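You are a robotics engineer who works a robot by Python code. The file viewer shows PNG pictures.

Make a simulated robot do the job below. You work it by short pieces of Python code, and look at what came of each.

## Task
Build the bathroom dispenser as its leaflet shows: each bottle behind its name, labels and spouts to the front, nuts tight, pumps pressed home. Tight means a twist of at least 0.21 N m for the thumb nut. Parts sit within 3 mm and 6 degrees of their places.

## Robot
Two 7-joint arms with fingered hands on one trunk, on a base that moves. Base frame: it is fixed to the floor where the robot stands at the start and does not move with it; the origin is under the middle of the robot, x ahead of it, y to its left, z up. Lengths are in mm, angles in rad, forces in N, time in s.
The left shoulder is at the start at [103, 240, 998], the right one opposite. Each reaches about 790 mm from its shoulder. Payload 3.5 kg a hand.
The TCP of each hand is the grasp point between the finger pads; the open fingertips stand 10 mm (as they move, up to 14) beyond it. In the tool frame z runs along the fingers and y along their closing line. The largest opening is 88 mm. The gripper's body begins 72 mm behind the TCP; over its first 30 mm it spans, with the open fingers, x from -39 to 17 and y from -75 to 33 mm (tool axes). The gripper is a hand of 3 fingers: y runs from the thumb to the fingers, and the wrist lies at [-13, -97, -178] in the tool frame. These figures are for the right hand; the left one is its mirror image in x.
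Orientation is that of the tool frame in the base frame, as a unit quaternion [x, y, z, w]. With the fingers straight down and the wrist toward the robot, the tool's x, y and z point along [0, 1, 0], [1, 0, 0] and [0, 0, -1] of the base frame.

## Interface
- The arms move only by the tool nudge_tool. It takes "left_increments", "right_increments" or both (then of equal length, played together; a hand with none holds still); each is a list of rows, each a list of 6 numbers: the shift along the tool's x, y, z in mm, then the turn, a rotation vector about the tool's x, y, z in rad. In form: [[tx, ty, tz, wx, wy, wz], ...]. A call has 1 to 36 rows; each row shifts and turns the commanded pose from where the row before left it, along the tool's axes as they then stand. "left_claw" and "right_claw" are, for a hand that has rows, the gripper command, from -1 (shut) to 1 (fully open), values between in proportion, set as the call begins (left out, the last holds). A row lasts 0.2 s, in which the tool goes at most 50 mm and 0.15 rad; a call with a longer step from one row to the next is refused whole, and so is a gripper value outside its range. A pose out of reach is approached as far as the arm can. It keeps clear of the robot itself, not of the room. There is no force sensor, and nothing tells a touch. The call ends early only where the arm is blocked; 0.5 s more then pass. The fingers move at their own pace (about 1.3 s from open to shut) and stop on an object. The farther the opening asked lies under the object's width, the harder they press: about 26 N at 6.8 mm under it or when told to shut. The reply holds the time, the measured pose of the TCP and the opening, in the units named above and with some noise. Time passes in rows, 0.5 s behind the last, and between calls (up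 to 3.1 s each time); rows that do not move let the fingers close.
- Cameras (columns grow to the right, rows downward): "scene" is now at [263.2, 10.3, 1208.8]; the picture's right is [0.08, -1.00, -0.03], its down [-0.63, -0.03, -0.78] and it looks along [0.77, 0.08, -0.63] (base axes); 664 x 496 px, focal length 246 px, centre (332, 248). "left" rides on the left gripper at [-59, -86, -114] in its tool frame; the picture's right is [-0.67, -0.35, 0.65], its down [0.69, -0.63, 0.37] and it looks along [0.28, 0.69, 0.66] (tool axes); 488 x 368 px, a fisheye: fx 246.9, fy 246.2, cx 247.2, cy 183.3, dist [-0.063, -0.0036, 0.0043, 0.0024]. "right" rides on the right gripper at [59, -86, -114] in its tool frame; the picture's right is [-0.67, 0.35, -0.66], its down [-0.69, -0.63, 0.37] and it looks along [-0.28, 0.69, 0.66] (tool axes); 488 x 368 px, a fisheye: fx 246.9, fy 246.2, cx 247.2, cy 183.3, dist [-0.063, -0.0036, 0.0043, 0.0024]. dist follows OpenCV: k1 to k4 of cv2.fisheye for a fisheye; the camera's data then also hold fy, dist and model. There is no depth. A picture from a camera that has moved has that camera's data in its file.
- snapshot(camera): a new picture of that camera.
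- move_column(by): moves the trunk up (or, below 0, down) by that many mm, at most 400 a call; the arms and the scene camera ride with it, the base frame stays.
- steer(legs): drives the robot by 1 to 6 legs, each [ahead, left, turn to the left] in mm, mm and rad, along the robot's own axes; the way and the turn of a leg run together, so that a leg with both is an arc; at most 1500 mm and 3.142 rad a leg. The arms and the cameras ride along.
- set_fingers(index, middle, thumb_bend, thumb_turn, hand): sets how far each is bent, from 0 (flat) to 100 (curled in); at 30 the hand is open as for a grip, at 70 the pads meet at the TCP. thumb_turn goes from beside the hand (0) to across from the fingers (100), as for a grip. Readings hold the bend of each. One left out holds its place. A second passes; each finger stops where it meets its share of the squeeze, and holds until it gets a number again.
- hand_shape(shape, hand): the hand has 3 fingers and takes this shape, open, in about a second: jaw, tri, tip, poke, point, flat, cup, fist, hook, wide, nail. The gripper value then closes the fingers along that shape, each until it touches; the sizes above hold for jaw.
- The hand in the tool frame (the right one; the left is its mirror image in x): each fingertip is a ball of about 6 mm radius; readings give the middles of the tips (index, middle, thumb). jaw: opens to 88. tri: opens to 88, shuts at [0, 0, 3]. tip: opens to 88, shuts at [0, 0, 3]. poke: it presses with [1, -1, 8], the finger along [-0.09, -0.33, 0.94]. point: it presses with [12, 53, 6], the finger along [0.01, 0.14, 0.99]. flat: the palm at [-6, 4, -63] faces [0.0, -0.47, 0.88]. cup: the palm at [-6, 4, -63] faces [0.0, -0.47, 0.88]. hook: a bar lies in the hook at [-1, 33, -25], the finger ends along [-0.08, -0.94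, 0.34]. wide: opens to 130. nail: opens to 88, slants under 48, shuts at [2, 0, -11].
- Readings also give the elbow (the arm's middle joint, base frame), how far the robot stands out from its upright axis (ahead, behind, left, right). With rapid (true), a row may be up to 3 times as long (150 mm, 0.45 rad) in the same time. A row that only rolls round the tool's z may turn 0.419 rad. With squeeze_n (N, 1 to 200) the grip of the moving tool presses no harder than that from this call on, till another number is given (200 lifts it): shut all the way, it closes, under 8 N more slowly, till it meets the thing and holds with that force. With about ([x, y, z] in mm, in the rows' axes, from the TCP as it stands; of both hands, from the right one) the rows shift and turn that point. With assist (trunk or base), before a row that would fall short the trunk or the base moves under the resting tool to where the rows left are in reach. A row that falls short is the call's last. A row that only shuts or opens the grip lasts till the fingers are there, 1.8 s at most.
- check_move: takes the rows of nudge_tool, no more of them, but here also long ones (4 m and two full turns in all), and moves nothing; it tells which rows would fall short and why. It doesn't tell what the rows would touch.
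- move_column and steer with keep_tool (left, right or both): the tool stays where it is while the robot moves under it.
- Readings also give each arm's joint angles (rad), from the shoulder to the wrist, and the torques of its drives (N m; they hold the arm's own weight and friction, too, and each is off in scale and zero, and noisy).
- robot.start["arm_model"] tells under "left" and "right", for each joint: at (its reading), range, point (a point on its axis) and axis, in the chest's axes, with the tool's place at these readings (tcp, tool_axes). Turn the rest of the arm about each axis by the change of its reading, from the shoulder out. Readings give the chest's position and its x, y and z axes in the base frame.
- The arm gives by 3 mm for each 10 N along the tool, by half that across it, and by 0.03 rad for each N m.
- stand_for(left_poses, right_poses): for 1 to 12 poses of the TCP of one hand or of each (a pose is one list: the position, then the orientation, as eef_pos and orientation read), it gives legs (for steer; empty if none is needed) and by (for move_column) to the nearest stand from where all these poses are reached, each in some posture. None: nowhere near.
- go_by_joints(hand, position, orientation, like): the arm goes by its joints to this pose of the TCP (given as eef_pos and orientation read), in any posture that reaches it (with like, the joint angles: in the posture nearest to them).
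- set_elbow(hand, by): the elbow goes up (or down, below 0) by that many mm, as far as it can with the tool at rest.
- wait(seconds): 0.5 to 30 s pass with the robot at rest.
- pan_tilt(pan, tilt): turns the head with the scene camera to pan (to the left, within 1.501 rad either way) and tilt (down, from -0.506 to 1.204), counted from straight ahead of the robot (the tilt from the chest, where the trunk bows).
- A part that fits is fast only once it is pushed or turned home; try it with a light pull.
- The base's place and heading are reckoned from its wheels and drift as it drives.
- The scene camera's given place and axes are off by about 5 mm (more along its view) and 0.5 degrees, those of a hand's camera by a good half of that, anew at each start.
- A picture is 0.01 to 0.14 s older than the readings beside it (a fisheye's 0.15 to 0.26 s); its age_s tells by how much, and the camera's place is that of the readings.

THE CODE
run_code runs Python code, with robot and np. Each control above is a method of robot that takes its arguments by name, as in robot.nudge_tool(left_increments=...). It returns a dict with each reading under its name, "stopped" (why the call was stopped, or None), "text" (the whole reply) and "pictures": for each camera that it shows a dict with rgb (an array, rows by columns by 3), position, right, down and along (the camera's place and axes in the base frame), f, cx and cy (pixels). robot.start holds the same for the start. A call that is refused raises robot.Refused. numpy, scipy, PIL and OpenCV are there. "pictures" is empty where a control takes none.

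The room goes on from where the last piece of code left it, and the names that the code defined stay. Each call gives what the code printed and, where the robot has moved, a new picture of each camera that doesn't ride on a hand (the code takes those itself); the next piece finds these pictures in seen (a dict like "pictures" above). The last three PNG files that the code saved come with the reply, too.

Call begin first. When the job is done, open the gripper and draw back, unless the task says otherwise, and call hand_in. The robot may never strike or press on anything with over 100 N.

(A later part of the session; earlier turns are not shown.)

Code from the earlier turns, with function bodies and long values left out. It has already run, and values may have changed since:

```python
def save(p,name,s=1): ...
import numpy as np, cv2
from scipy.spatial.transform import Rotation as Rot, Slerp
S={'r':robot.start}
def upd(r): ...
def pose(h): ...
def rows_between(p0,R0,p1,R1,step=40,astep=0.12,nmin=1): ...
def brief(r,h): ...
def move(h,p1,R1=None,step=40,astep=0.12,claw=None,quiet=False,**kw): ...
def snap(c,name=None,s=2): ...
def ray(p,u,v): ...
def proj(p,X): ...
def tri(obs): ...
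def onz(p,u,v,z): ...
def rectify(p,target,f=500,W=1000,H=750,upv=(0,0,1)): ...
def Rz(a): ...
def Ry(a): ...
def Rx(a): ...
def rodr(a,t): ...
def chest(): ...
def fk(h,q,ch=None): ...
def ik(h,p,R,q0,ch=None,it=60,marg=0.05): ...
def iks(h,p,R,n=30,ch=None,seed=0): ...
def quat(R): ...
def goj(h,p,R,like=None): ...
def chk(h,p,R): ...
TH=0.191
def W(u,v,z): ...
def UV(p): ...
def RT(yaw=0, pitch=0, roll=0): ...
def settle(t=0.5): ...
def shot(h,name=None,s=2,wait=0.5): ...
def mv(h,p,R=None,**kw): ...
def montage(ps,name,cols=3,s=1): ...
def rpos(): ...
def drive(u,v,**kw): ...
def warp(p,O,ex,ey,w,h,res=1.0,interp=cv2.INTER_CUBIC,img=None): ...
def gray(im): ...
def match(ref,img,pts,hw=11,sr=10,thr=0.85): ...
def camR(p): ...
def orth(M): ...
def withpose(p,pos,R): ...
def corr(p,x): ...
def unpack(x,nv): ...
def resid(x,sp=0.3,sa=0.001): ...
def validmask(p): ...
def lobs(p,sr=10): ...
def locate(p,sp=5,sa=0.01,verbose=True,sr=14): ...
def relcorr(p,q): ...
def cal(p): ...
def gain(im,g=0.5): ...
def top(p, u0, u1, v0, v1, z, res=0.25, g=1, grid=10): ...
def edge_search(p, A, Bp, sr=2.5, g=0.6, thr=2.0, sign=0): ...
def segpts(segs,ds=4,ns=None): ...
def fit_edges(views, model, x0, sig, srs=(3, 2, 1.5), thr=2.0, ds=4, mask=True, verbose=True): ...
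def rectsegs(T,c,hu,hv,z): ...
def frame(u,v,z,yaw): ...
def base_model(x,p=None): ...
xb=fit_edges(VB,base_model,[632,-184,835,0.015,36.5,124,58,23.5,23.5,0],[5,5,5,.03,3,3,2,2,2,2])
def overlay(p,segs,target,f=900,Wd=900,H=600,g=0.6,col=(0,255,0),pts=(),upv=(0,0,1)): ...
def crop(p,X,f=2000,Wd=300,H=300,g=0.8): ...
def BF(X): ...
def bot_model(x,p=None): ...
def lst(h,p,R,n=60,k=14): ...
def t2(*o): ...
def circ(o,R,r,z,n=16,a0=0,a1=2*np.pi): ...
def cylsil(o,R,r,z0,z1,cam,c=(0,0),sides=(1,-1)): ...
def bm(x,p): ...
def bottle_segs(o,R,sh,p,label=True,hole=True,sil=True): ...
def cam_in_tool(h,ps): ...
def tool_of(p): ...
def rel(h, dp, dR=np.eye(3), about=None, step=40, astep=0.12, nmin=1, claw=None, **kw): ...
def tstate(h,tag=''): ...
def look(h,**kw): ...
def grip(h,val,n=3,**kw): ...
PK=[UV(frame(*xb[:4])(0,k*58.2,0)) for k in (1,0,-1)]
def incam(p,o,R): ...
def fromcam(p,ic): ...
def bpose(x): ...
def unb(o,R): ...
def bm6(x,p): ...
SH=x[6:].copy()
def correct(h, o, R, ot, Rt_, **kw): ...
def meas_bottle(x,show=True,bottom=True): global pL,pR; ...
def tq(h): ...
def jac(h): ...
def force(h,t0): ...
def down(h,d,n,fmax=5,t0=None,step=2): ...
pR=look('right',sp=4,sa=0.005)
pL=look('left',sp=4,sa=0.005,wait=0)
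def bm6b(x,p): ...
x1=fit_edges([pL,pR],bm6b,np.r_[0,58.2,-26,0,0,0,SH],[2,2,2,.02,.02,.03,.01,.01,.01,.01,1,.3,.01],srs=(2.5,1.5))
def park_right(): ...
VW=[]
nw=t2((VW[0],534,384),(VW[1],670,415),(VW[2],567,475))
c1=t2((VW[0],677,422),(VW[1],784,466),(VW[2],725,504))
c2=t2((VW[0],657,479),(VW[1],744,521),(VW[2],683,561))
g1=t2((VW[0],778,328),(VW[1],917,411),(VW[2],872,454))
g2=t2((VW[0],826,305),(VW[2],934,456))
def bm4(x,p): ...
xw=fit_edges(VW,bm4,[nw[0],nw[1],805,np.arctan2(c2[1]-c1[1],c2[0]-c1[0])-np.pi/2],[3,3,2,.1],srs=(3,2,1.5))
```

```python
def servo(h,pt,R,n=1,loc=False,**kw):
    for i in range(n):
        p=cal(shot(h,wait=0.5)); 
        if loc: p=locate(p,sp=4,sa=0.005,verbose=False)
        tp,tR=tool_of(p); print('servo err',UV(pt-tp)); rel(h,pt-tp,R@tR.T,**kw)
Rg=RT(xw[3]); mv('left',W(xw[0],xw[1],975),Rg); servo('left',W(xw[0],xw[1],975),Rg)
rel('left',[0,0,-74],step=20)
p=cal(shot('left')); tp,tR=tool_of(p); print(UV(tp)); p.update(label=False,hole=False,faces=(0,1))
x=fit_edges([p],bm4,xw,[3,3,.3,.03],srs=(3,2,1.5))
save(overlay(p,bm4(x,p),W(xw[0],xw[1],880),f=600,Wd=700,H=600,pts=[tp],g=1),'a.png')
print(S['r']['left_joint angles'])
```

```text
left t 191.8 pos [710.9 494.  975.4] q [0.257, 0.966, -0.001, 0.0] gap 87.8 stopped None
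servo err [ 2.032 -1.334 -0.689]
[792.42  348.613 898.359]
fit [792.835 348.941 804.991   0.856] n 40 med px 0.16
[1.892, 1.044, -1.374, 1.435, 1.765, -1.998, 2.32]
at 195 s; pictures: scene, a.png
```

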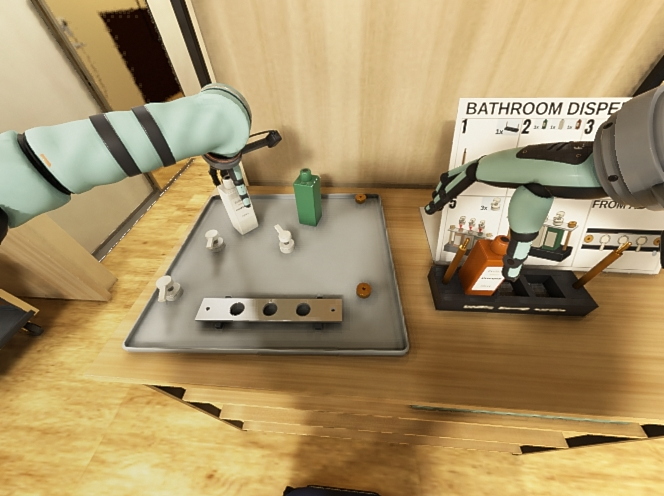

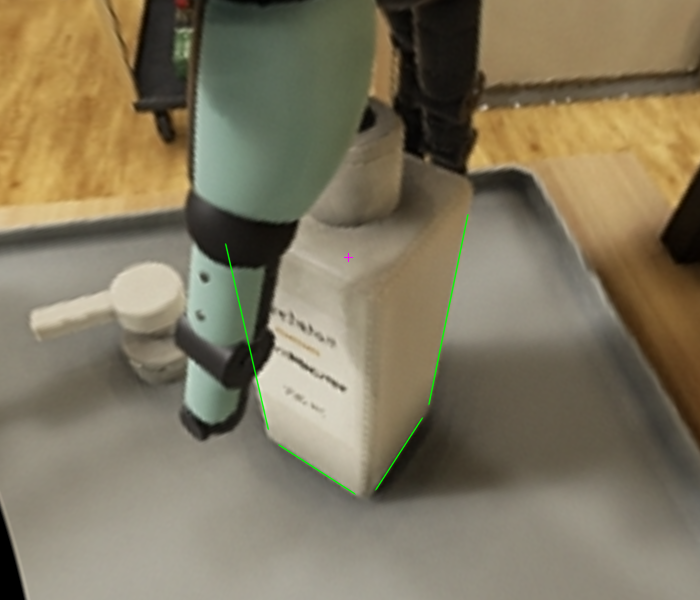

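```python
rel('left',[0,0,2])
grip('left',-1,n=8)
p=cal(shot('left')); p.update(label=False,hole=False,faces=(0,1))
x=fit_edges([p],bm4,x,[3,3,.3,.03],srs=(3,2,1.5))
IC=incam(p,W(*x[:3]),Rz(TH+x[3])); print(IC[0])
rel('left',[0,0,60],step=12)
save(shot('left'),'a.png',1.5)
mv('left',W(720,340,1060),RT(0.6)); mv('left',W(600,300,1070),RT(xb[3]))
drive(108,-360)
mv('left',W(PK[1][0],PK[1][1],1075),RT(xb[3]))
p=look('left',sp=5,sa=0.006); print(unb(*fromcam(p,IC))); print(S['r']['left_joint angles'])
```

```text
gap 35.0 [51.0, 51.0, 55.0, 100.0] [[-5.0, 26.8, 3.1], [9.6, 26.0, 3.5], [-0.2, -25.0, 2.5]] None
fit [793.026 349.099 804.936   0.868] n 40 med px 0.21
[ 66.874  62.565 220.602]
left t 202.7 pos [ 642.   469.1 1058.1] q [0.381, 0.925, -0.001, -0.001] gap 34.3 stopped None
left t 204.2 pos [ 531.7  409.6 1070.3] q [0.63, 0.776, 0.003, 0.0] gap 34.6 stopped None
robot [ 101.545 -363.997   -0.014] None
left t 209.2 pos [ 656.   -62.  1073.1] q [0.632, 0.775, 0.002, -0.002] gap 34.0 stopped None
loc left 57 n 184 med px 0.04 dpos(uv) [ 0.769 -5.703  0.421] drot(uv) mrad [-1.486  1.358  0.897]
[  0.43   -4.405 139.86    0.006   0.002  -0.001]
[2.145, 1.339, -1.073, 1.96, 2.208, -2.035, 1.815]
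at 210 s; pictures: scene, a.png
```

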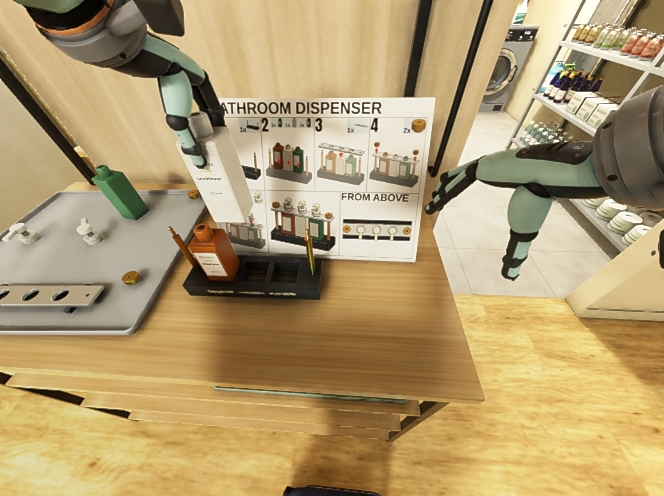

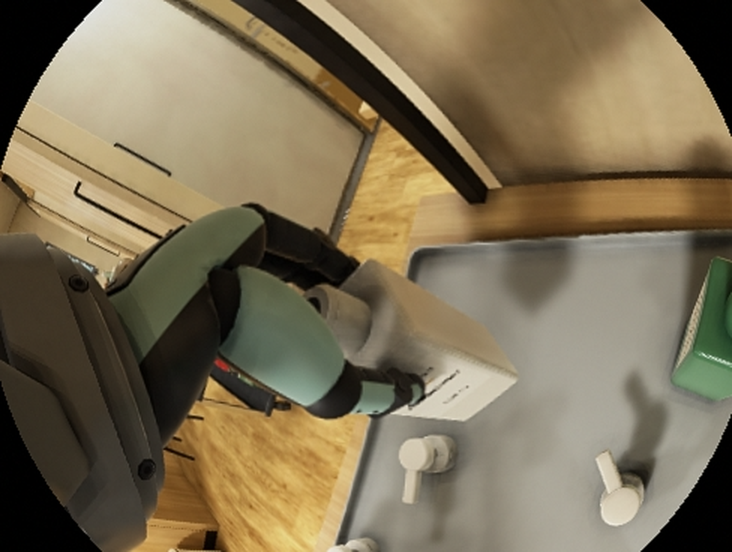

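```python
DR={'t':np.zeros(3)}
def wcal(p):
    q=cal(p); return withpose(q,q['position']+DR['t'],camR(q))
def look(h,wait=0.6,sp=3,sa=0.005,verbose=True): return locate(wcal(shot(h,wait=wait)),sp=sp,sa=sa,verbose=verbose)
def redrift(h='left'):
    p=shot(h); q=locate(wcal(p),sp=10,sa=0.01,sr=18); DR['t']=q['position']-cal(p)['position']; print('drift',UV(DR['t'])); return q
def WK(u,v,z): return W(u,v,z)-DR['t']
p=redrift()
correct('left',*fromcam(p,IC),*bpose([0,-2,100,0,0,0]),step=20)
p=look('left'); correct('left',*fromcam(p,IC),*bpose([0,-1,12,0,0,0]),step=15)
mv('right',WK(555,-400,900),RT(0.8,0.15))
def meas_bottle(x=None,show=True,bottom=True,label=True):
    global pL,pR
    pR=look('right',verbose=False); pL=look('left',wait=0,verbose=False)
    for p in (pL,pR): p['hole']=False; p['bottom']=bottom; p['label']=label
    x0=np.r_[unb(*fromcam(pL,IC)),SH]
    x=fit_edges([pL,pR],bm6,x0,[1.5,1.5,1.5,.015,.015,.02,.01,.01,.01,.01,.01,.01,.01],srs=(2.5,1.5),mask=False,verbose=False)
    print('pred',x0[:6],'fit',x[:6])
    if show: montage([overlay(p,bm6(x,p),bpose(x)[0]+[0,0,40],f=f_,Wd=700,H=750,g=0.8) for p,f_ in [(pL,1100),(pR,1300)]],'m.png',2)
    return x
x=meas_bottle(label=False)
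```

```text
loc left 58 n 184 med px 0.04 dpos(uv) [ 0.364 -5.588  0.56 ] drot(uv) mrad [-1.583  0.847  0.9  ]
drift [ 0.364 -5.588  0.56 ]
loc left 59 n 177 med px 0.04 dpos(uv) [0.031 1.044 0.61 ] drot(uv) mrad [-0.086 -0.282 -0.778]
right t 214.7 pos [ 618.7 -281.8  900.7] q [0.287, 0.955, 0.07, 0.023] gap 87.8 stopped None
pred [-0.62  -1.854 12.01  -0.002  0.002 -0.001] fit [-2.367 -4.848 13.355 -0.024  0.003 -0.024]
at 215 s; pictures: scene, m.png
```

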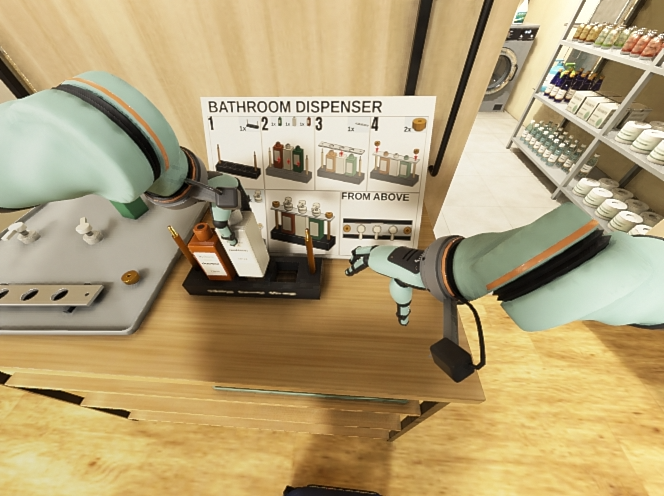

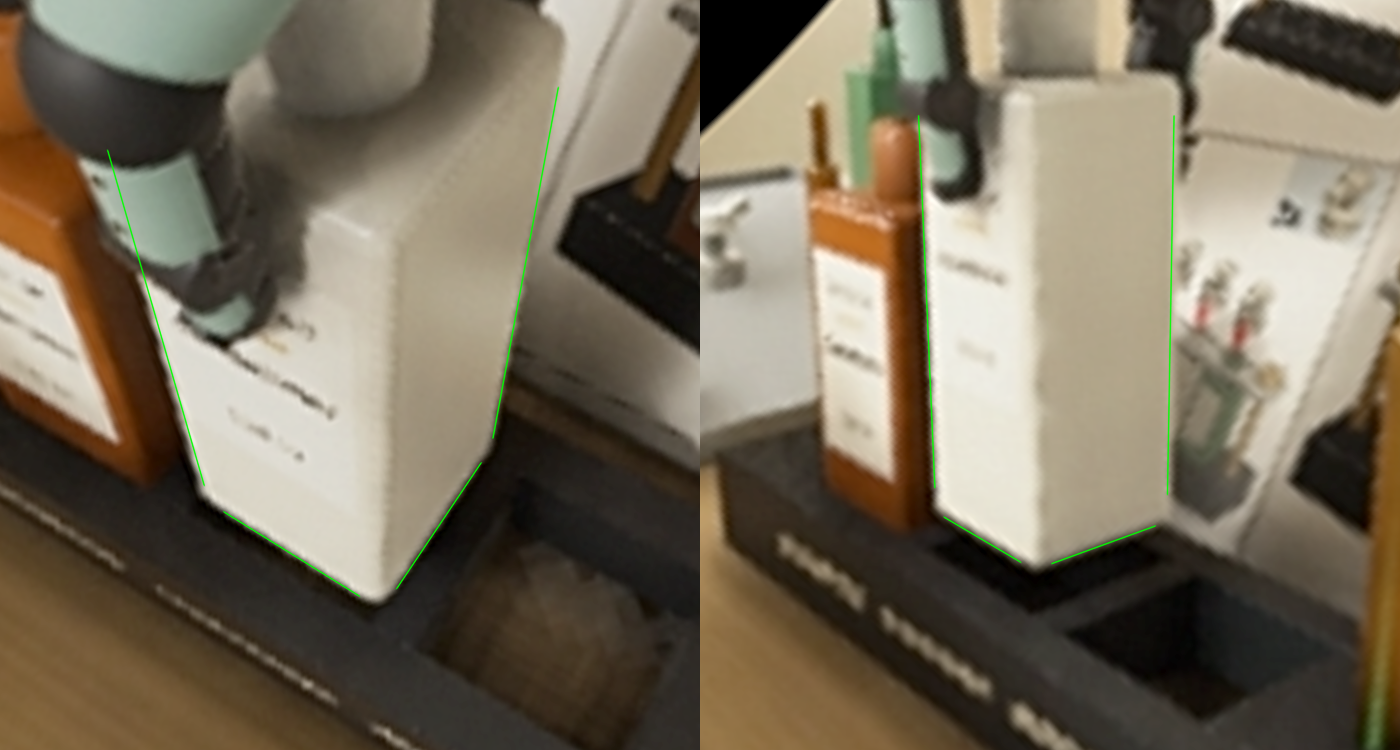

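```python
xa=x.copy(); xa[:6]=0.7*x[:6]+0.3*unb(*fromcam(pL,IC))
IC=incam(pL,*bpose(xa))
correct('left',*bpose(xa),*bpose([-0.2,0,3,0,0,0]),step=5)
x=meas_bottle(label=False)
montage([overlay(p,base_model(xb),bpose(x)[0]+[0,0,5],f=f_,Wd=700,H=600,g=0.5) for p,f_ in [(pL,2000),(pR,2400)]],'m2.png',2)
```

```text
pred [-0.732 -0.041  3.091  0.005 -0.    -0.003] fit [0.019 1.616 3.021 0.002 0.016 0.014]
at 217 s; pictures: scene, m.png, m2.png
```

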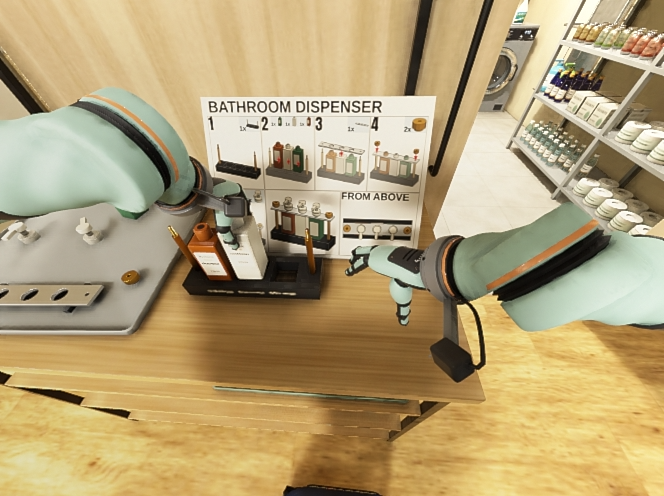

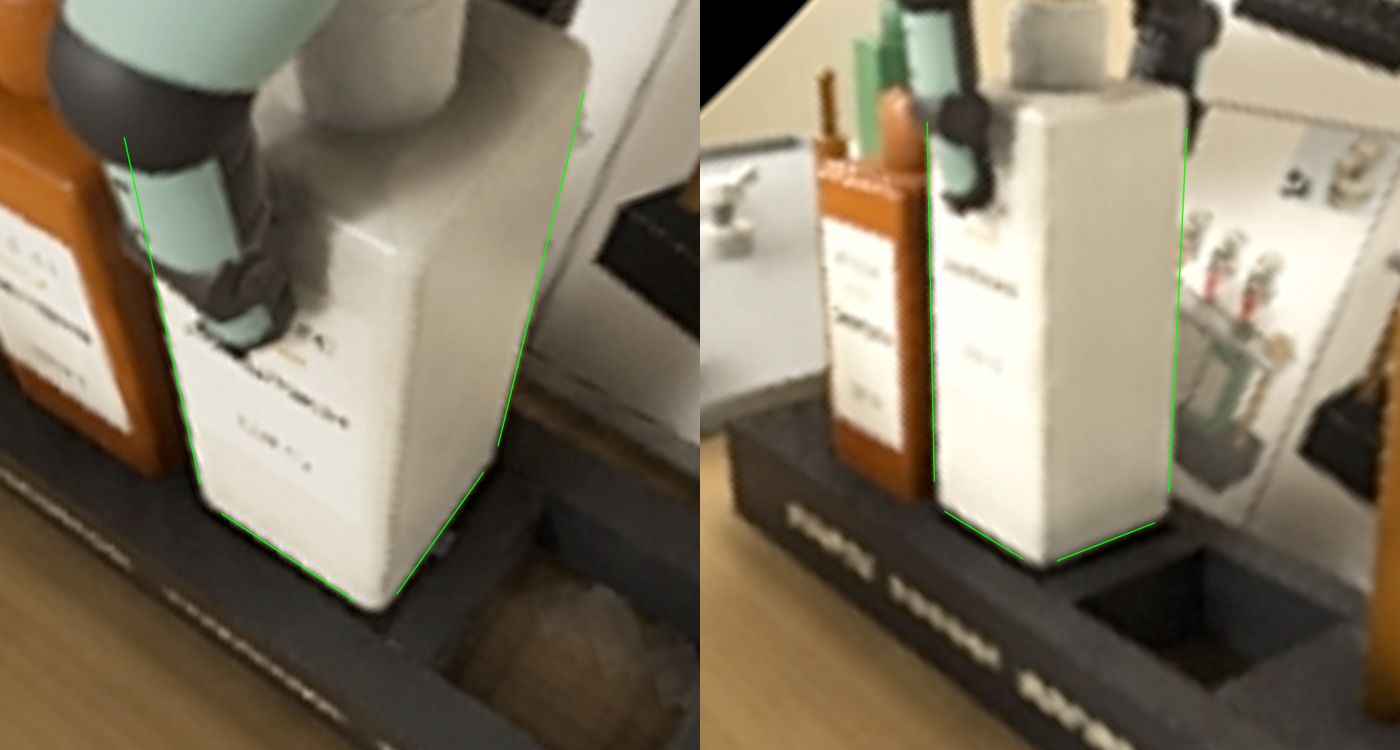

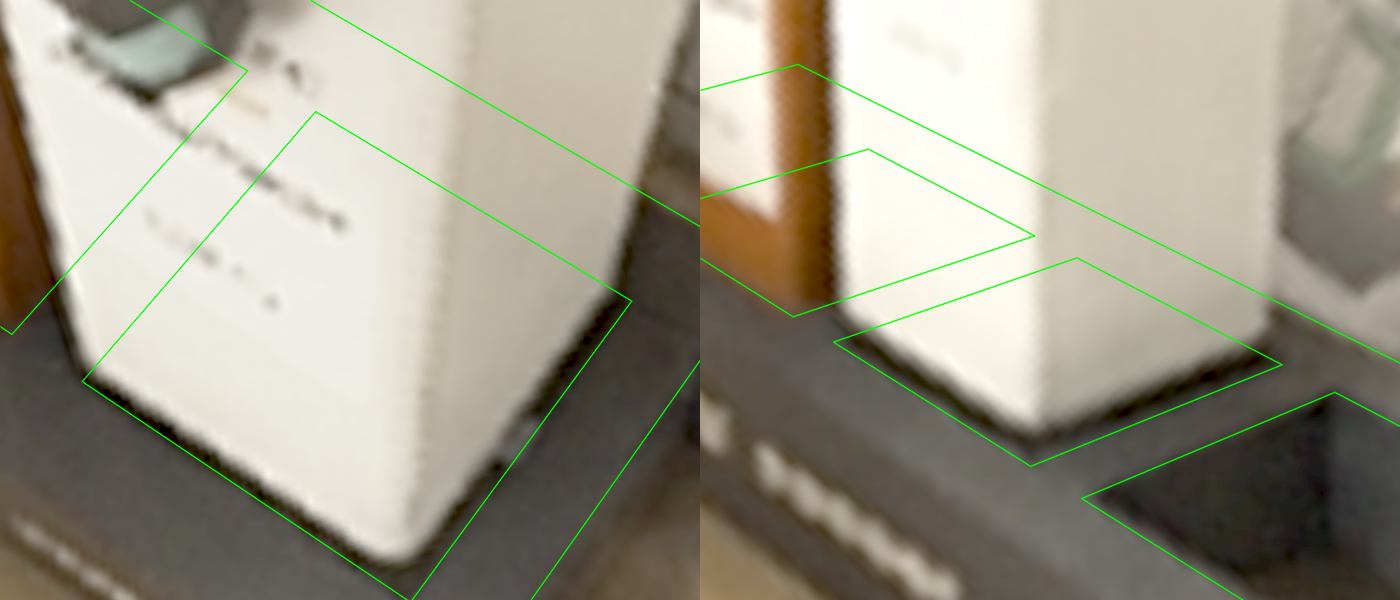

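```python
rel('left',W(0.5,-0.8,-1.5))
t0=tq('left')
down('left',2.5,13,fmax=5,t0=t0)
x=meas_bottle(label=False,bottom=False)
```

```text
cmd 2.5 pos [ 633.636 -179.555  931.7  ] lag -1.4 F [ 0.4 -0.4 -0.6] gap 34.4
cmd 5.0 pos [ 632.936 -180.54   929.   ] lag -1.6 F [ 0.2 -0.8 -0.5] gap 34.7
cmd 7.5 pos [ 633.145 -179.46   927.   ] lag -1.1 F [ 1.5 -0.9 -1.4] gap 34.7
cmd 10.0 pos [ 632.711 -179.071  925.   ] lag -0.6 F [ 0.5 -0.8 -0.2] gap 34.7
cmd 12.5 pos [ 634.557 -179.53   921.4  ] lag -1.7 F [ 0.3 -0.8 -0.4] gap 34.7
cmd 15.0 pos [ 632.888 -179.207  919.9  ] lag -0.7 F [ 0.5 -0.2 -0.3] gap 34.7
cmd 17.5 pos [ 633.595 -179.242  917.9  ] lag -0.2 F [ 0.3 -0.2  0.1] gap 34.7
cmd 20.0 pos [ 633.553 -178.928  914.8  ] lag -0.8 F [-0.6 -0.1  0.5] gap 34.7
cmd 22.5 pos [ 633.671 -178.849  912.9  ] lag -0.2 F [-0.3 -0.3 -0. ] gap 34.3
cmd 25.0 pos [ 632.185 -179.682  909.7  ] lag -0.9 F [ 0.4 -0.4 -0. ] gap 34.3
cmd 27.5 pos [ 632.673 -179.267  906.9  ] lag -1.2 F [ 2.5 -0.9 -0. ] gap 34.3
cmd 30.0 pos [ 632.692 -179.169  906.4  ] lag 0.8 F [0.6 0.1 4.7] gap 34.3
cmd 32.5 pos [ 633.788 -178.77   906.   ] lag 2.9 F [ 0.6 -0.3  7.5] gap 34.3
pred [  0.142  -0.342 -26.186   0.004  -0.002  -0.002] fit [ -0.956  -1.466 -26.195   0.001   0.001   0.011]
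at 227 s; pictures: scene, m.png
```

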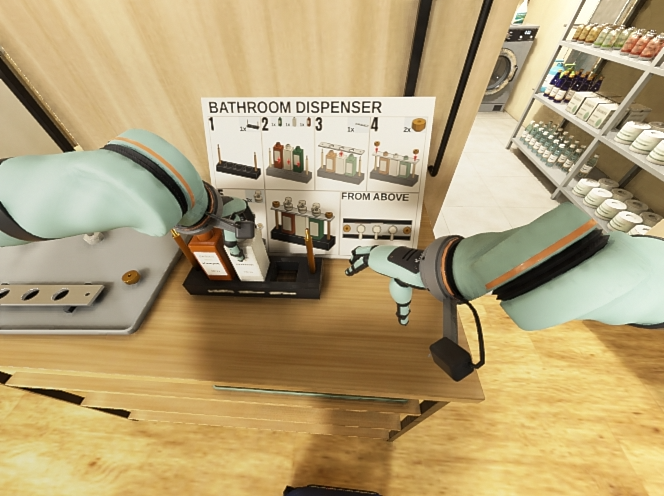

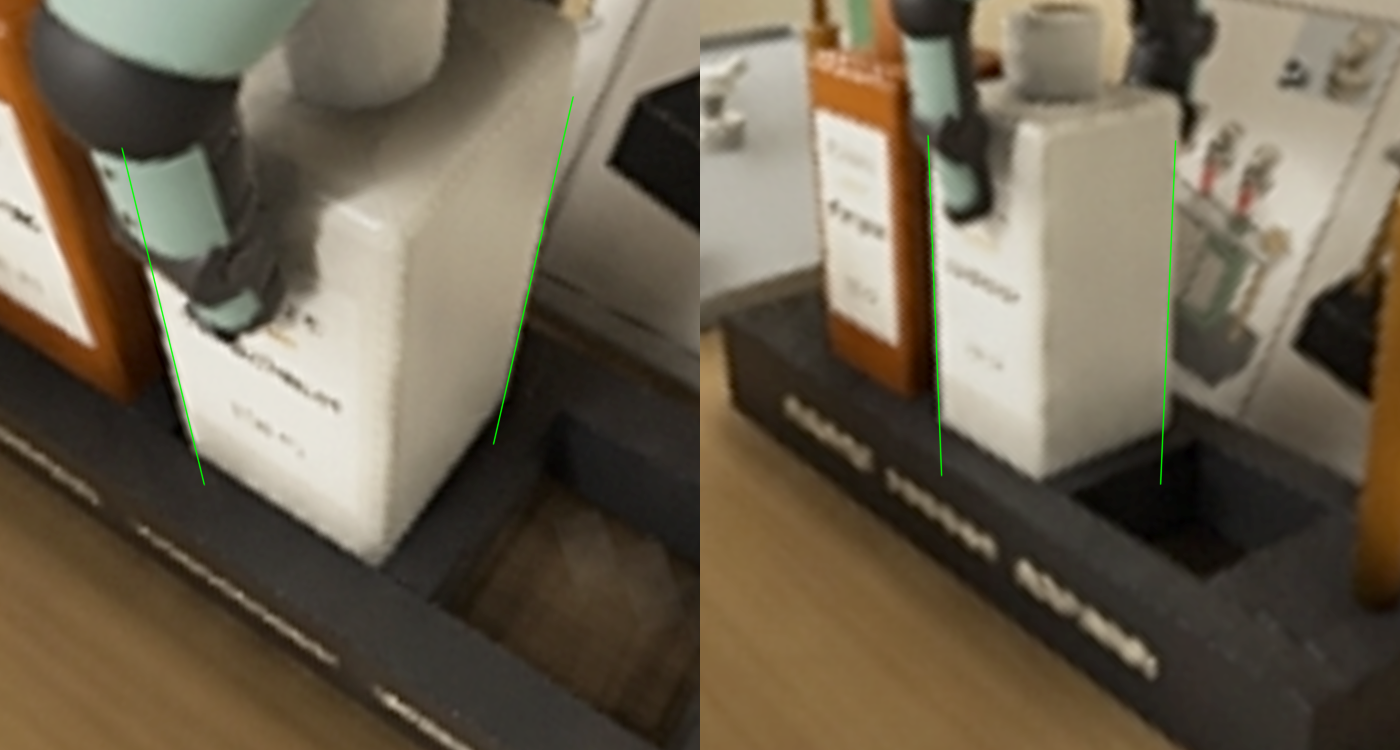

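```python
rel('left',[0,0,3])
grip('left',0.6,n=5)
rel('left',[0,0,90],step=20)
pL=look('left'); save(pL,'a.png',2)
park_right()
mv('left',WK(640,-120,1040),RT(0),claw=1)
drive(108,-30)
VG=[]
for p_,R_ in [(WK(750,190,1010),RT(-0.5)),(WK(790,260,1000),RT(-0.4)),(WK(828,194,985),RT(-0.253))]:
    mv('left',p_,R_,quiet=True); VG.append(cal(shot('left',wait=1.0))); print(UV(pose('left')[0]),VG[-1]['q'])
for i,p in enumerate(VG[1:]): save(p,'v%d.png'%i,2)
```

```text
gap 72.0 [38.0, 38.0, 38.0, 98.0] [[-5.7, 41.1, 3.9], [8.7, 41.1, 3.6], [0.2, -41.9, 2.9]] None
loc left 66 n 171 med px 0.05 dpos(uv) [-1.106  0.648 -0.307] drot(uv) mrad [ 0.659 -0.35   1.107]
R [1.738, 1.292, -0.663, 2.307, 2.054, -1.707, 1.395]
left t 234.4 pos [ 651.     9.8 1038.7] q [0.638, 0.77, 0.0, 0.001] gap 83.4 stopped None
robot [110.182 -24.869  -0.005] None
[ 750.952  198.04  1008.6  ] [ 1.761  1.243 -0.86   1.534  2.04  -1.632  0.726]
[788.609 262.157 999.4  ] [ 1.721  1.241 -0.84   1.319  2.011 -1.614  0.576]
[827.739 203.258 985.1  ] [ 1.803  1.054 -0.93   1.229  1.815 -1.581  0.792]
at 245 s; pictures: scene, a.png, v0.png, v1.png
```

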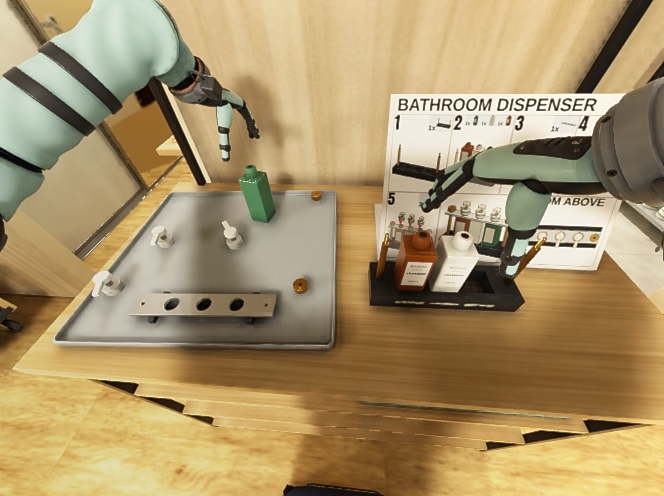

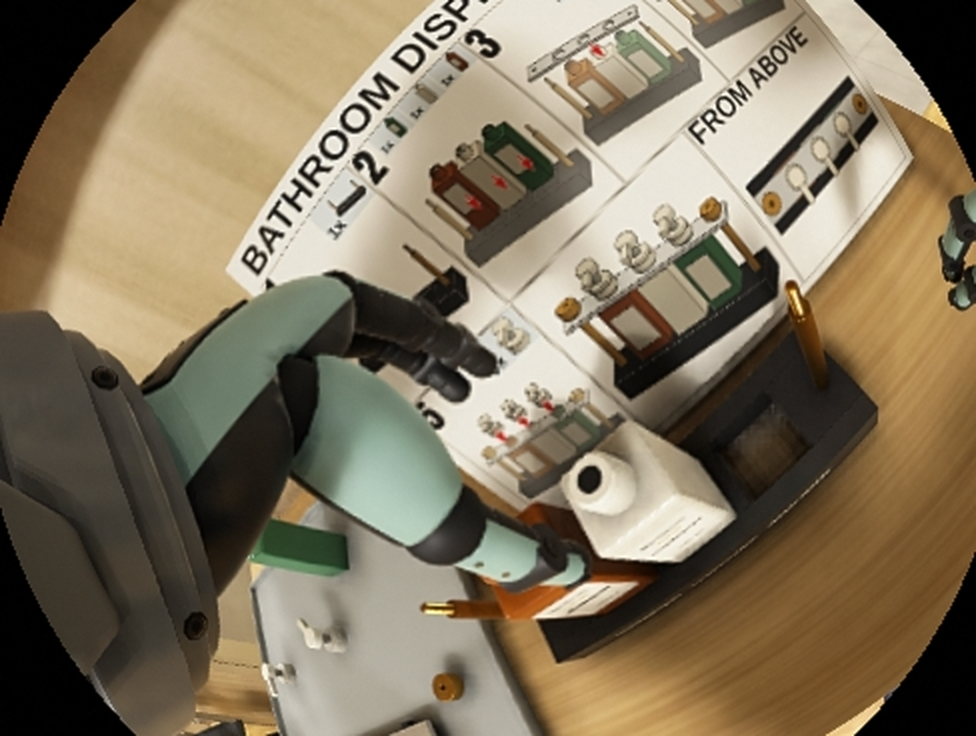

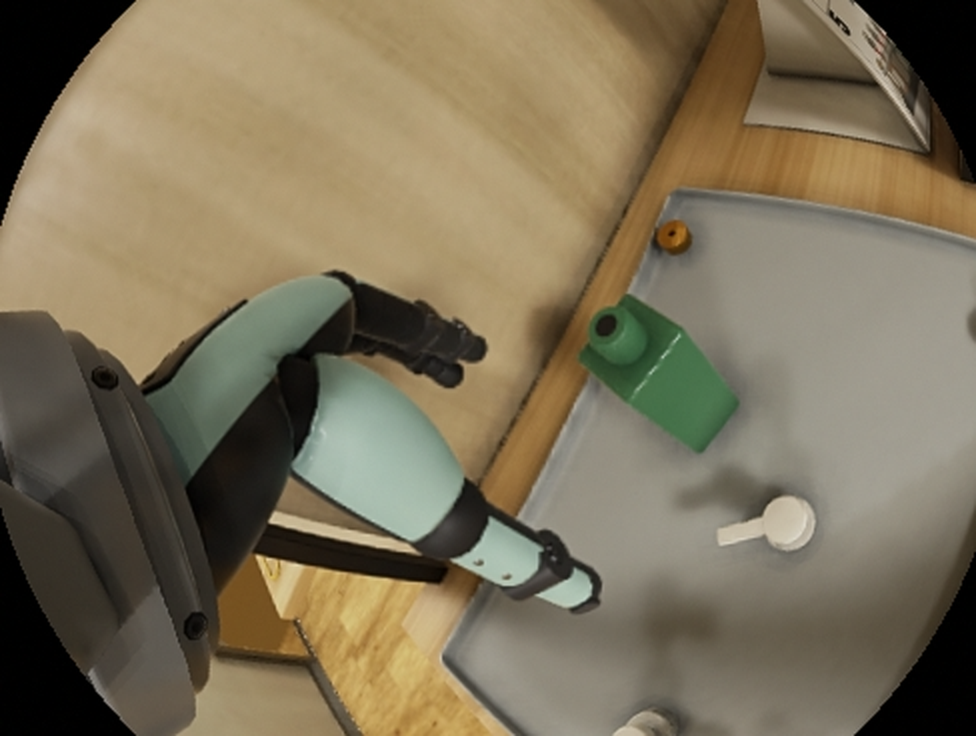

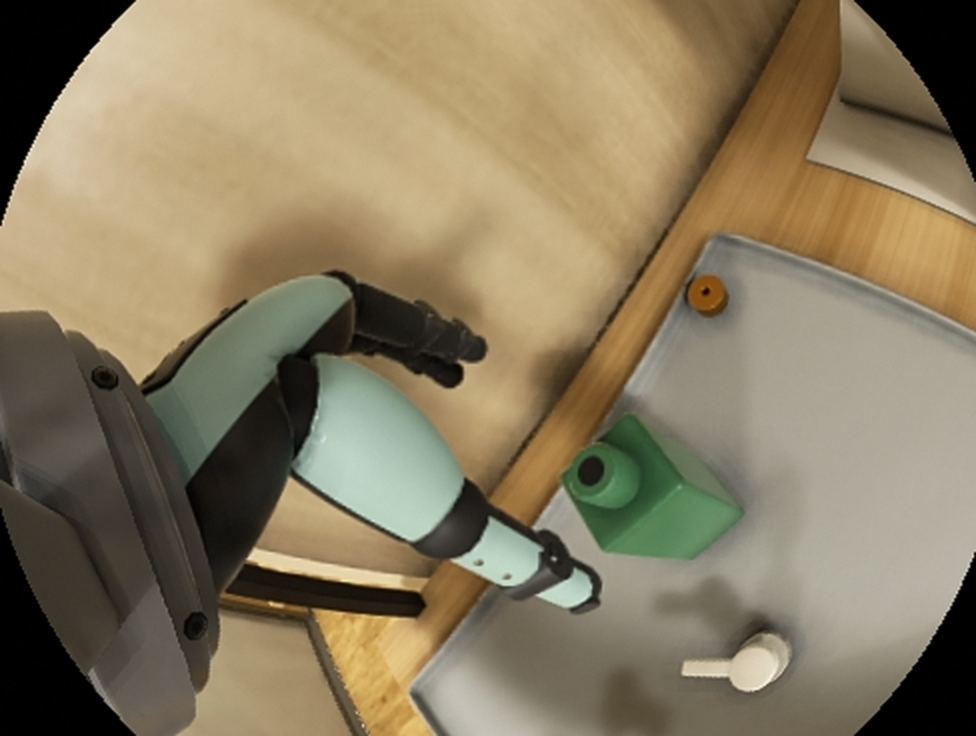

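```python
ng=t2((VG[1],606,324),(VG[2],590,470))
print('wall foot',UV(onz(VG[2],622/2,300/2,802)),UV(onz(VG[2],730/2,125/2,802)))
print('nut2');t2((VG[1],672,234),(VG[2],705,291))
for p in VG: p.update(label=False,faces=(0,))
xg=fit_edges(VG,bm4,[ng[0],ng[1],805,-0.253],[3,3,1,.1],srs=(3,2,1.5))
montage([overlay(p,bm4(xg,p),W(xg[0],xg[1],880),f=800,Wd=460,H=560,g=1) for p in VG],'m.png')
```

```text
[824.175 198.386 943.198] [0.25 0.25]
wall foot [979.425 105.171 802.   ] [979.733 -97.841 802.   ]
nut2
[904.823  75.82  820.911] [0.117 0.117]
fit [825.813 199.253 804.496  -0.225] n 179 med px 0.24
at 245 s; pictures: m.png
```

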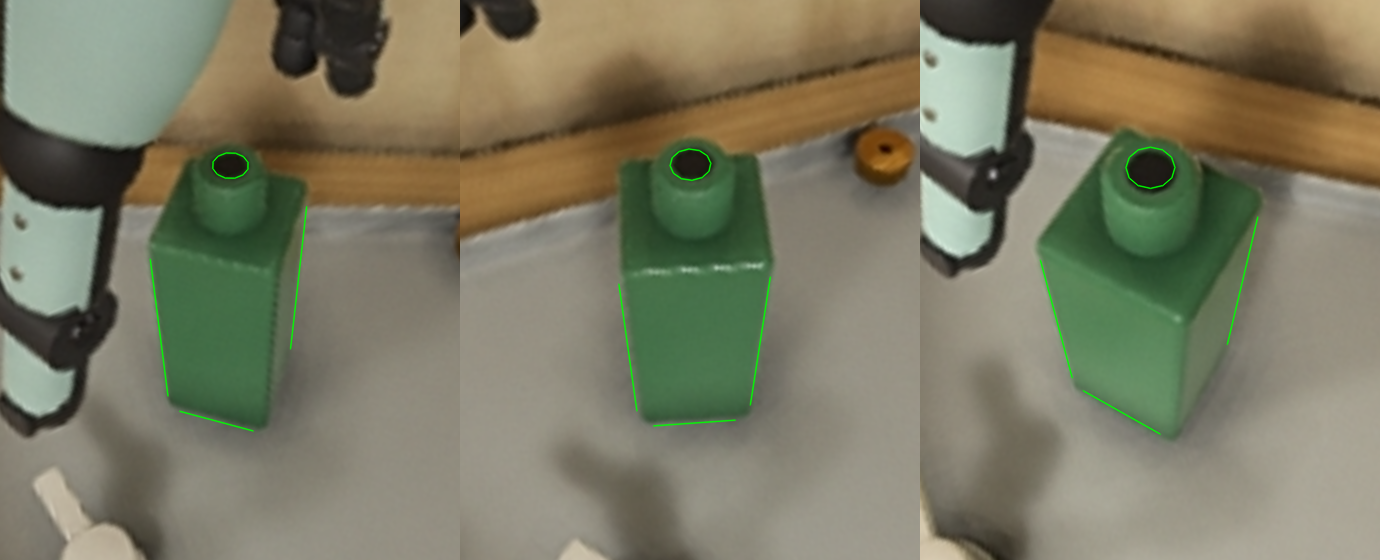

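```python
def pick_bottle(x,label):
    Rg=RT(x[3]); mv('left',W(x[0],x[1],975),Rg); servo('left',W(x[0],x[1],975),Rg)
    rel('left',[0,0,-73],step=20)
    p=cal(shot('left')); tp,tR=tool_of(p); p.update(label=label,hole=False,faces=(0,1))
    x=fit_edges([p],bm4,x,[3,3,.3,.03],srs=(3,2,1.5)); e=W(x[0],x[1],901)-tp; print('err',UV(e))
    if np.linalg.norm(e)>6: raise Exception('off')
    rel('left',e,RT(x[3])@tR.T)
    grip('left',-1,n=8)
    p=cal(shot('left')); p.update(label=label,hole=False,faces=(0,1))
    x=fit_edges([p],bm4,x,[3,3,.3,.03],srs=(3,2,1.5))
    save(overlay(p,bm4(x,p),W(x[0],x[1],880),f=600,Wd=700,H=600,pts=[tp],g=1),'a.png')
    return incam(p,W(*x[:3]),Rz(TH+x[3]))
IC=pick_bottle(xg,False); print(IC[0])
t_free=None
rel('left',[0,0,100],step=15)
mv('left',W(700,130,1000),RT(0.2)); mv('left',W(690,140,930),RT(0.55),step=25)
p=cal(shot('left')); o,R=fromcam(p,IC); print(UV(o),Rot.from_matrix(Rz(-TH)@R).as_rotvec(),S['r']['left_joint angles']); save(p,'b.png',1.5)
```

```text
left t 245.7 pos [773.6 351.2 975.3] q [0.72, 0.694, 0.0, 0.0] gap 83.2 stopped None
servo err [ 0.38   0.942 -0.033]
fit [826.666 199.135 804.518  -0.235] n 39 med px 0.09
err [-0.087  1.627 -1.702]
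gap 35.9 [52.0, 52.0, 55.0, 100.0] [[-4.3, 26.1, 3.6], [9.5, 25.1, 3.1], [0.0, -25.8, 2.3]] None
fit [825.294 198.97  804.5    -0.231] n 38 med px 0.08
[ 66.73   62.133 218.735]
left t 256.4 pos [664.5 259.9 999.1] q [0.555, 0.832, -0.005, 0.001] gap 35.3 stopped None
left t 257.5 pos [648.6 268.7 929.3] q [0.404, 0.915, 0.003, -0.001] gap 35.1 stopped None
[687.4   141.483 834.838] [ 0.012 -0.004  0.553] [2.091, 1.133, -1.433, 1.953, 1.955, -2.056, 2.485]
at 258 s; pictures: scene, a.png, b.png
```

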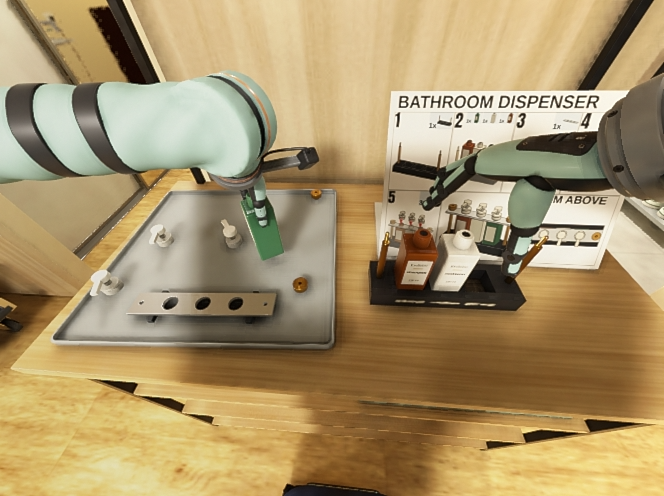

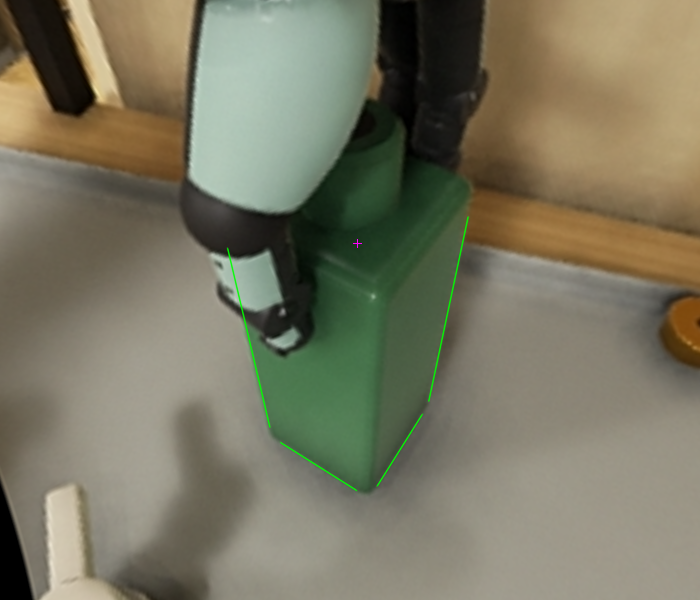

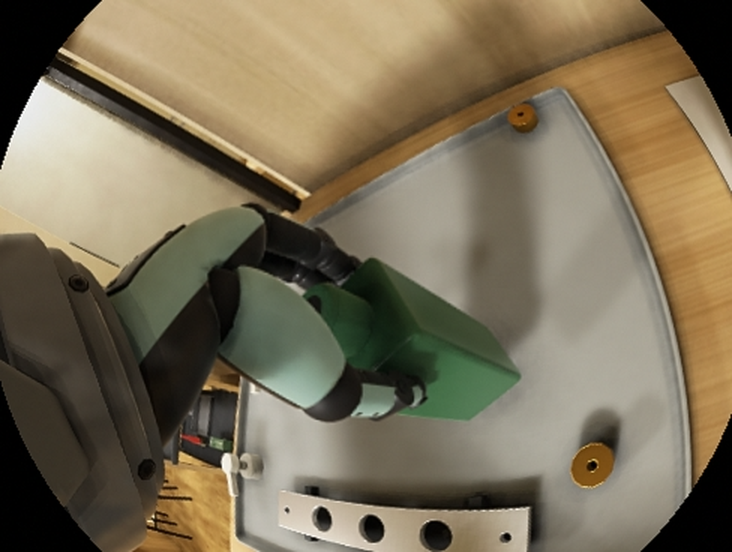

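```python
correct('left',o,R,W(688,141,812),Rz(TH+0.75),step=10)
t0=tq('left'); down('left',2,8,fmax=3,t0=t0)
rel('left',[0,0,1.5])
p=cal(shot('left')); o,R=fromcam(p,IC); print(UV(o),Rot.from_matrix(Rz(-TH)@R).as_rotvec())
grip('left',1,n=6)
rel('left',[0,0,85],step=20)
xg=np.r_[UV(o)[:2],805,0.75-np.pi/2]
VG=[]
for p_,R_ in [(W(650,200,1000),RT(-0.5)),(W(xg[0],xg[1],985),RT(xg[3]))]:
    mv('left',p_,R_,quiet=True); VG.append(cal(shot('left',wait=1.0))); print(UV(pose('left')[0]),VG[-1]['q'])
for p in VG: p.update(label=True,faces=(0,))
xg=fit_edges(VG,bm4,xg,[3,3,1,.1],srs=(4,2,1.5))
montage([overlay(p,bm4(xg,p),W(xg[0],xg[1],880),f=1000,Wd=600,H=660,g=1) for p in VG],'m.png',2)
```

```text
cmd 2.0 pos [689.63  142.165 906.6  ] lag 1.2 F [-0.3  0.3 -0.2] gap 35.1
cmd 4.0 pos [689.24  141.731 903.9  ] lag 0.5 F [ 0.2 -0.  -0.3] gap 35.1
cmd 6.0 pos [689.339 141.712 901.5  ] lag 0.1 F [ 0.6  0.  -0.3] gap 35.0
cmd 8.0 pos [689.988 141.383 901.8  ] lag 2.4 F [ 0.2 -0.   1.9] gap 35.0
cmd 10.0 pos [689.95  141.187 901.6  ] lag 4.2 F [-0.5  0.5  4.7] gap 35.0
[688.953 140.403 804.19 ] [-0.001  0.002  0.75 ]
gap 87.3 [30.0, 30.0, 33.0, 97.0] [[-4.8, 48.9, 2.0], [8.7, 50.3, 3.1], [0.0, -49.9, 1.1]] None
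[650.126 201.239 999.1  ] [ 1.735  1.552 -0.874  1.99   2.115 -1.515  0.89 ]
[688.759 140.297 986.1  ] [ 1.724  1.29  -0.866  1.778  2.15  -1.511  0.576]
fit [688.431 141.637 804.05   -0.831] n 210 med px 0.19
at 273 s; pictures: scene, m.png
```

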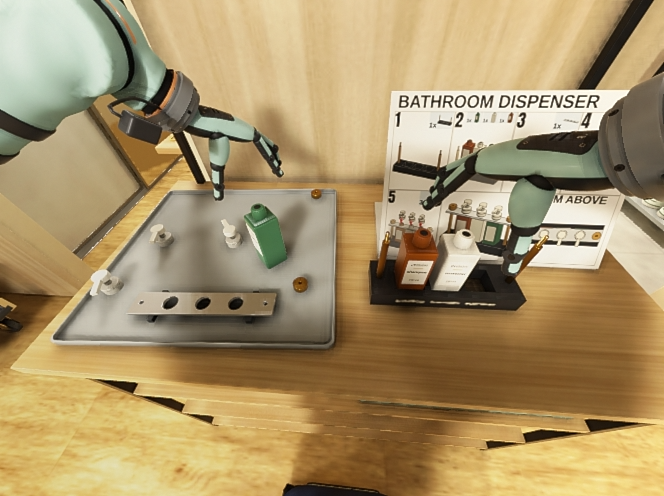

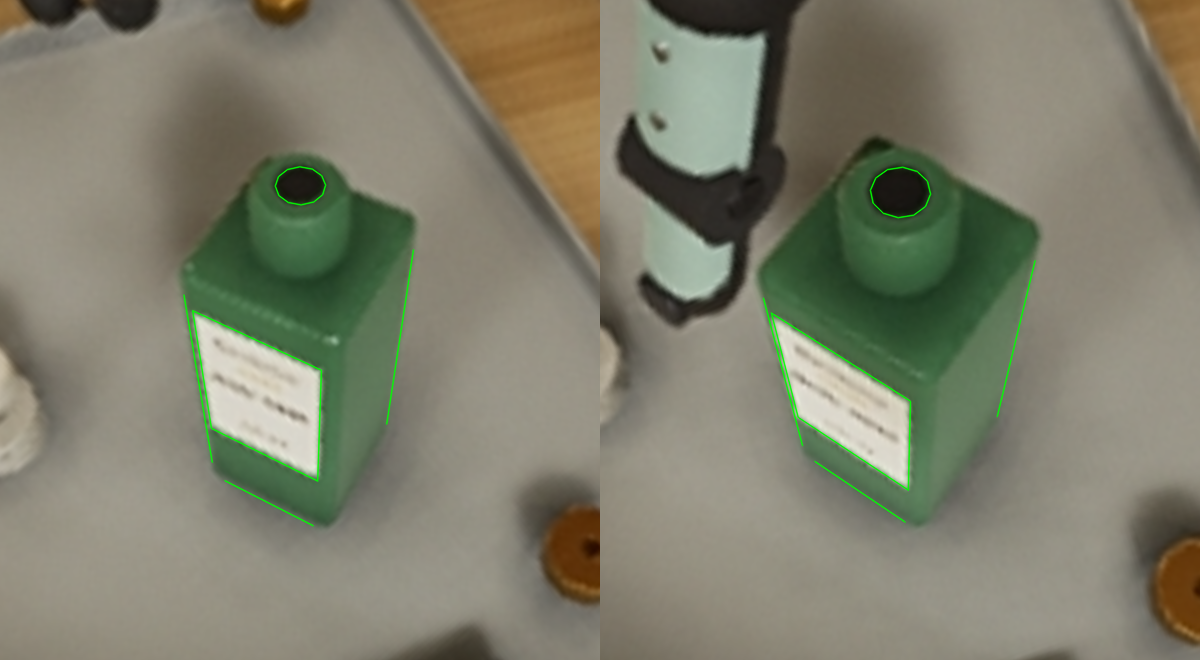

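```python
IC=pick_bottle(xg,True); print(IC[0])
rel('left',[0,0,100],step=15)
mv('left',W(620,130,1075),RT(xb[3]))
drive(108,-400)
mv('left',WK(PK[2][0],PK[2][1],1075),RT(xb[3]))
p=redrift(); print(unb(*fromcam(p,IC)))
correct('left',*fromcam(p,IC),*bpose([0,-58.2,100,0,0,0]),step=20)
p=look('left'); correct('left',*fromcam(p,IC),*bpose([0,-58.2,12,0,0,0]),step=15)
mv('right',WK(535,-420,900),RT(0.6,0.15))
x=meas_bottle()
```

```text
left t 273.5 pos [650.3 271.7 975.3] q [0.894, 0.448, 0.0, -0.001] gap 87.3 stopped None
servo err [-0.254 -0.605 -1.076]
fit [690.875 142.32  804.003  -0.836] n 63 med px 0.10
err [1.176 1.461 0.768]
gap 35.2 [53.0, 53.0, 55.0, 100.0] [[-4.6, 23.6, 3.3], [9.2, 24.8, 2.0], [-0.6, -27.8, 1.7]] None
fit [689.914 142.626 801.308  -0.848] n 66 med px 0.17
[ 69.058  63.975 221.701]
left t 284.8 pos [ 583.7  245.  1077.1] q [0.634, 0.774, 0.0, -0.001] gap 34.8 stopped None
robot [ 108.548 -400.999   -0.01 ] None
left t 289.8 pos [ 666.3 -112.7 1073.9] q [0.63, 0.777, 0.002, 0.001] gap 34.8 stopped None
loc left 80 n 157 med px 0.05 dpos(uv) [-3.934  1.547  0.414] drot(uv) mrad [-1.166 -1.663  0.423]
drift [-3.571 -4.042  0.974]
[ -3.628 -55.299 138.041   0.006   0.     -0.015]
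loc left 81 n 155 med px 0.05 dpos(uv) [ 1.433  0.764 -1.43 ] drot(uv) mrad [-0.724 -1.591 -1.013]
right t 294.5 pos [ 609.2 -306.2  896.8] q [0.378, 0.923, 0.069, 0.028] gap 87.8 stopped None
pred [  0.978 -57.76   11.865  -0.002   0.002   0.004] fit [  0.894 -57.949  12.805   0.002  -0.012   0.001]
at 295 s; pictures: scene, a.png, m.png
```

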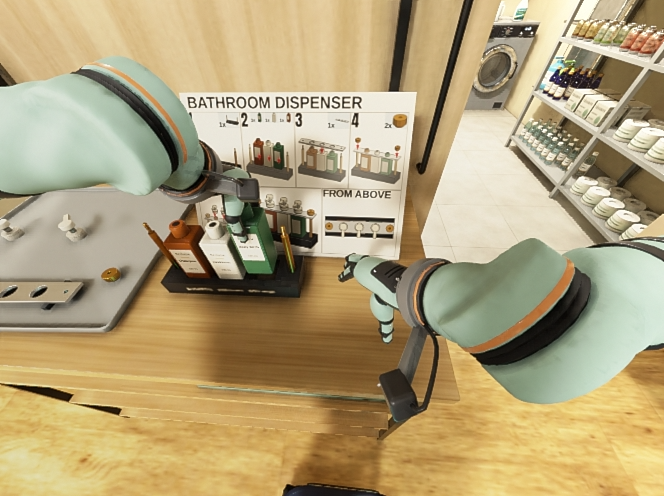

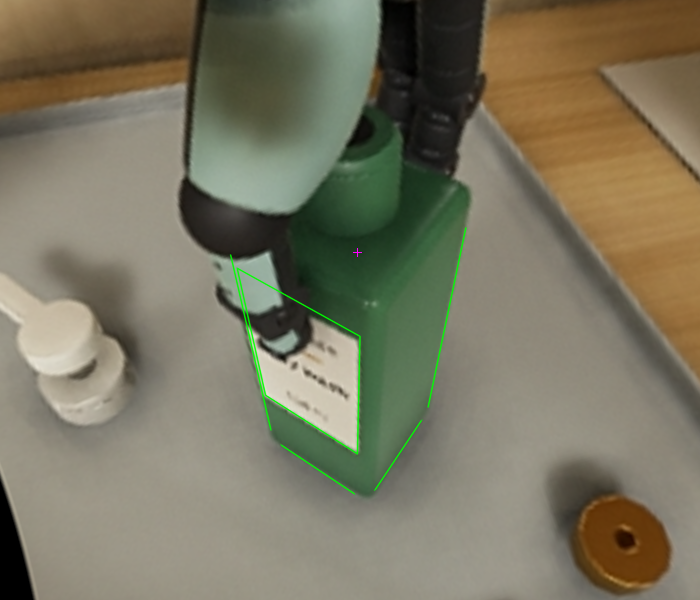

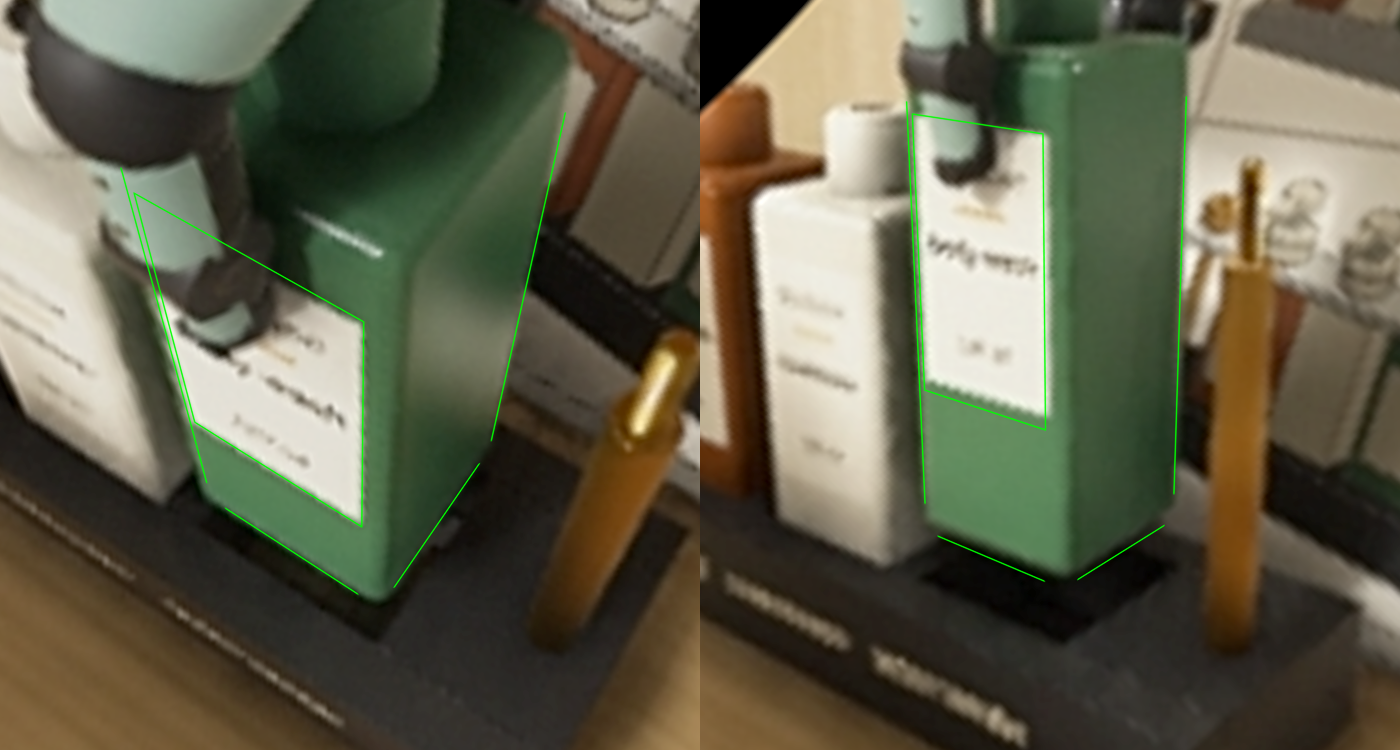

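```python
x0=x.copy(); x0[:3]+=np.array([-1.2,-0.9,3])
x=fit_edges([pL,pR],bm6,x0,[3,3,3,.02,.02,.03,.01,.01,.01,.01,.01,.01,.01],srs=(3,2,1.5),mask=False)
montage([overlay(p,bm6(x,p)+base_model(xb),bpose(x)[0]+[0,0,40],f=f_,Wd=700,H=750,g=0.7) for p,f_ in [(pL,1100),(pR,1300)]],'m.png',2)
```

```text
fit [ -0.179 -58.597  15.971  -0.001  -0.01    0.005  23.216  18.397  39.032 102.834 136.9     5.75    5.433] n 197 med px 0.31
at 295 s; pictures: m.png
```

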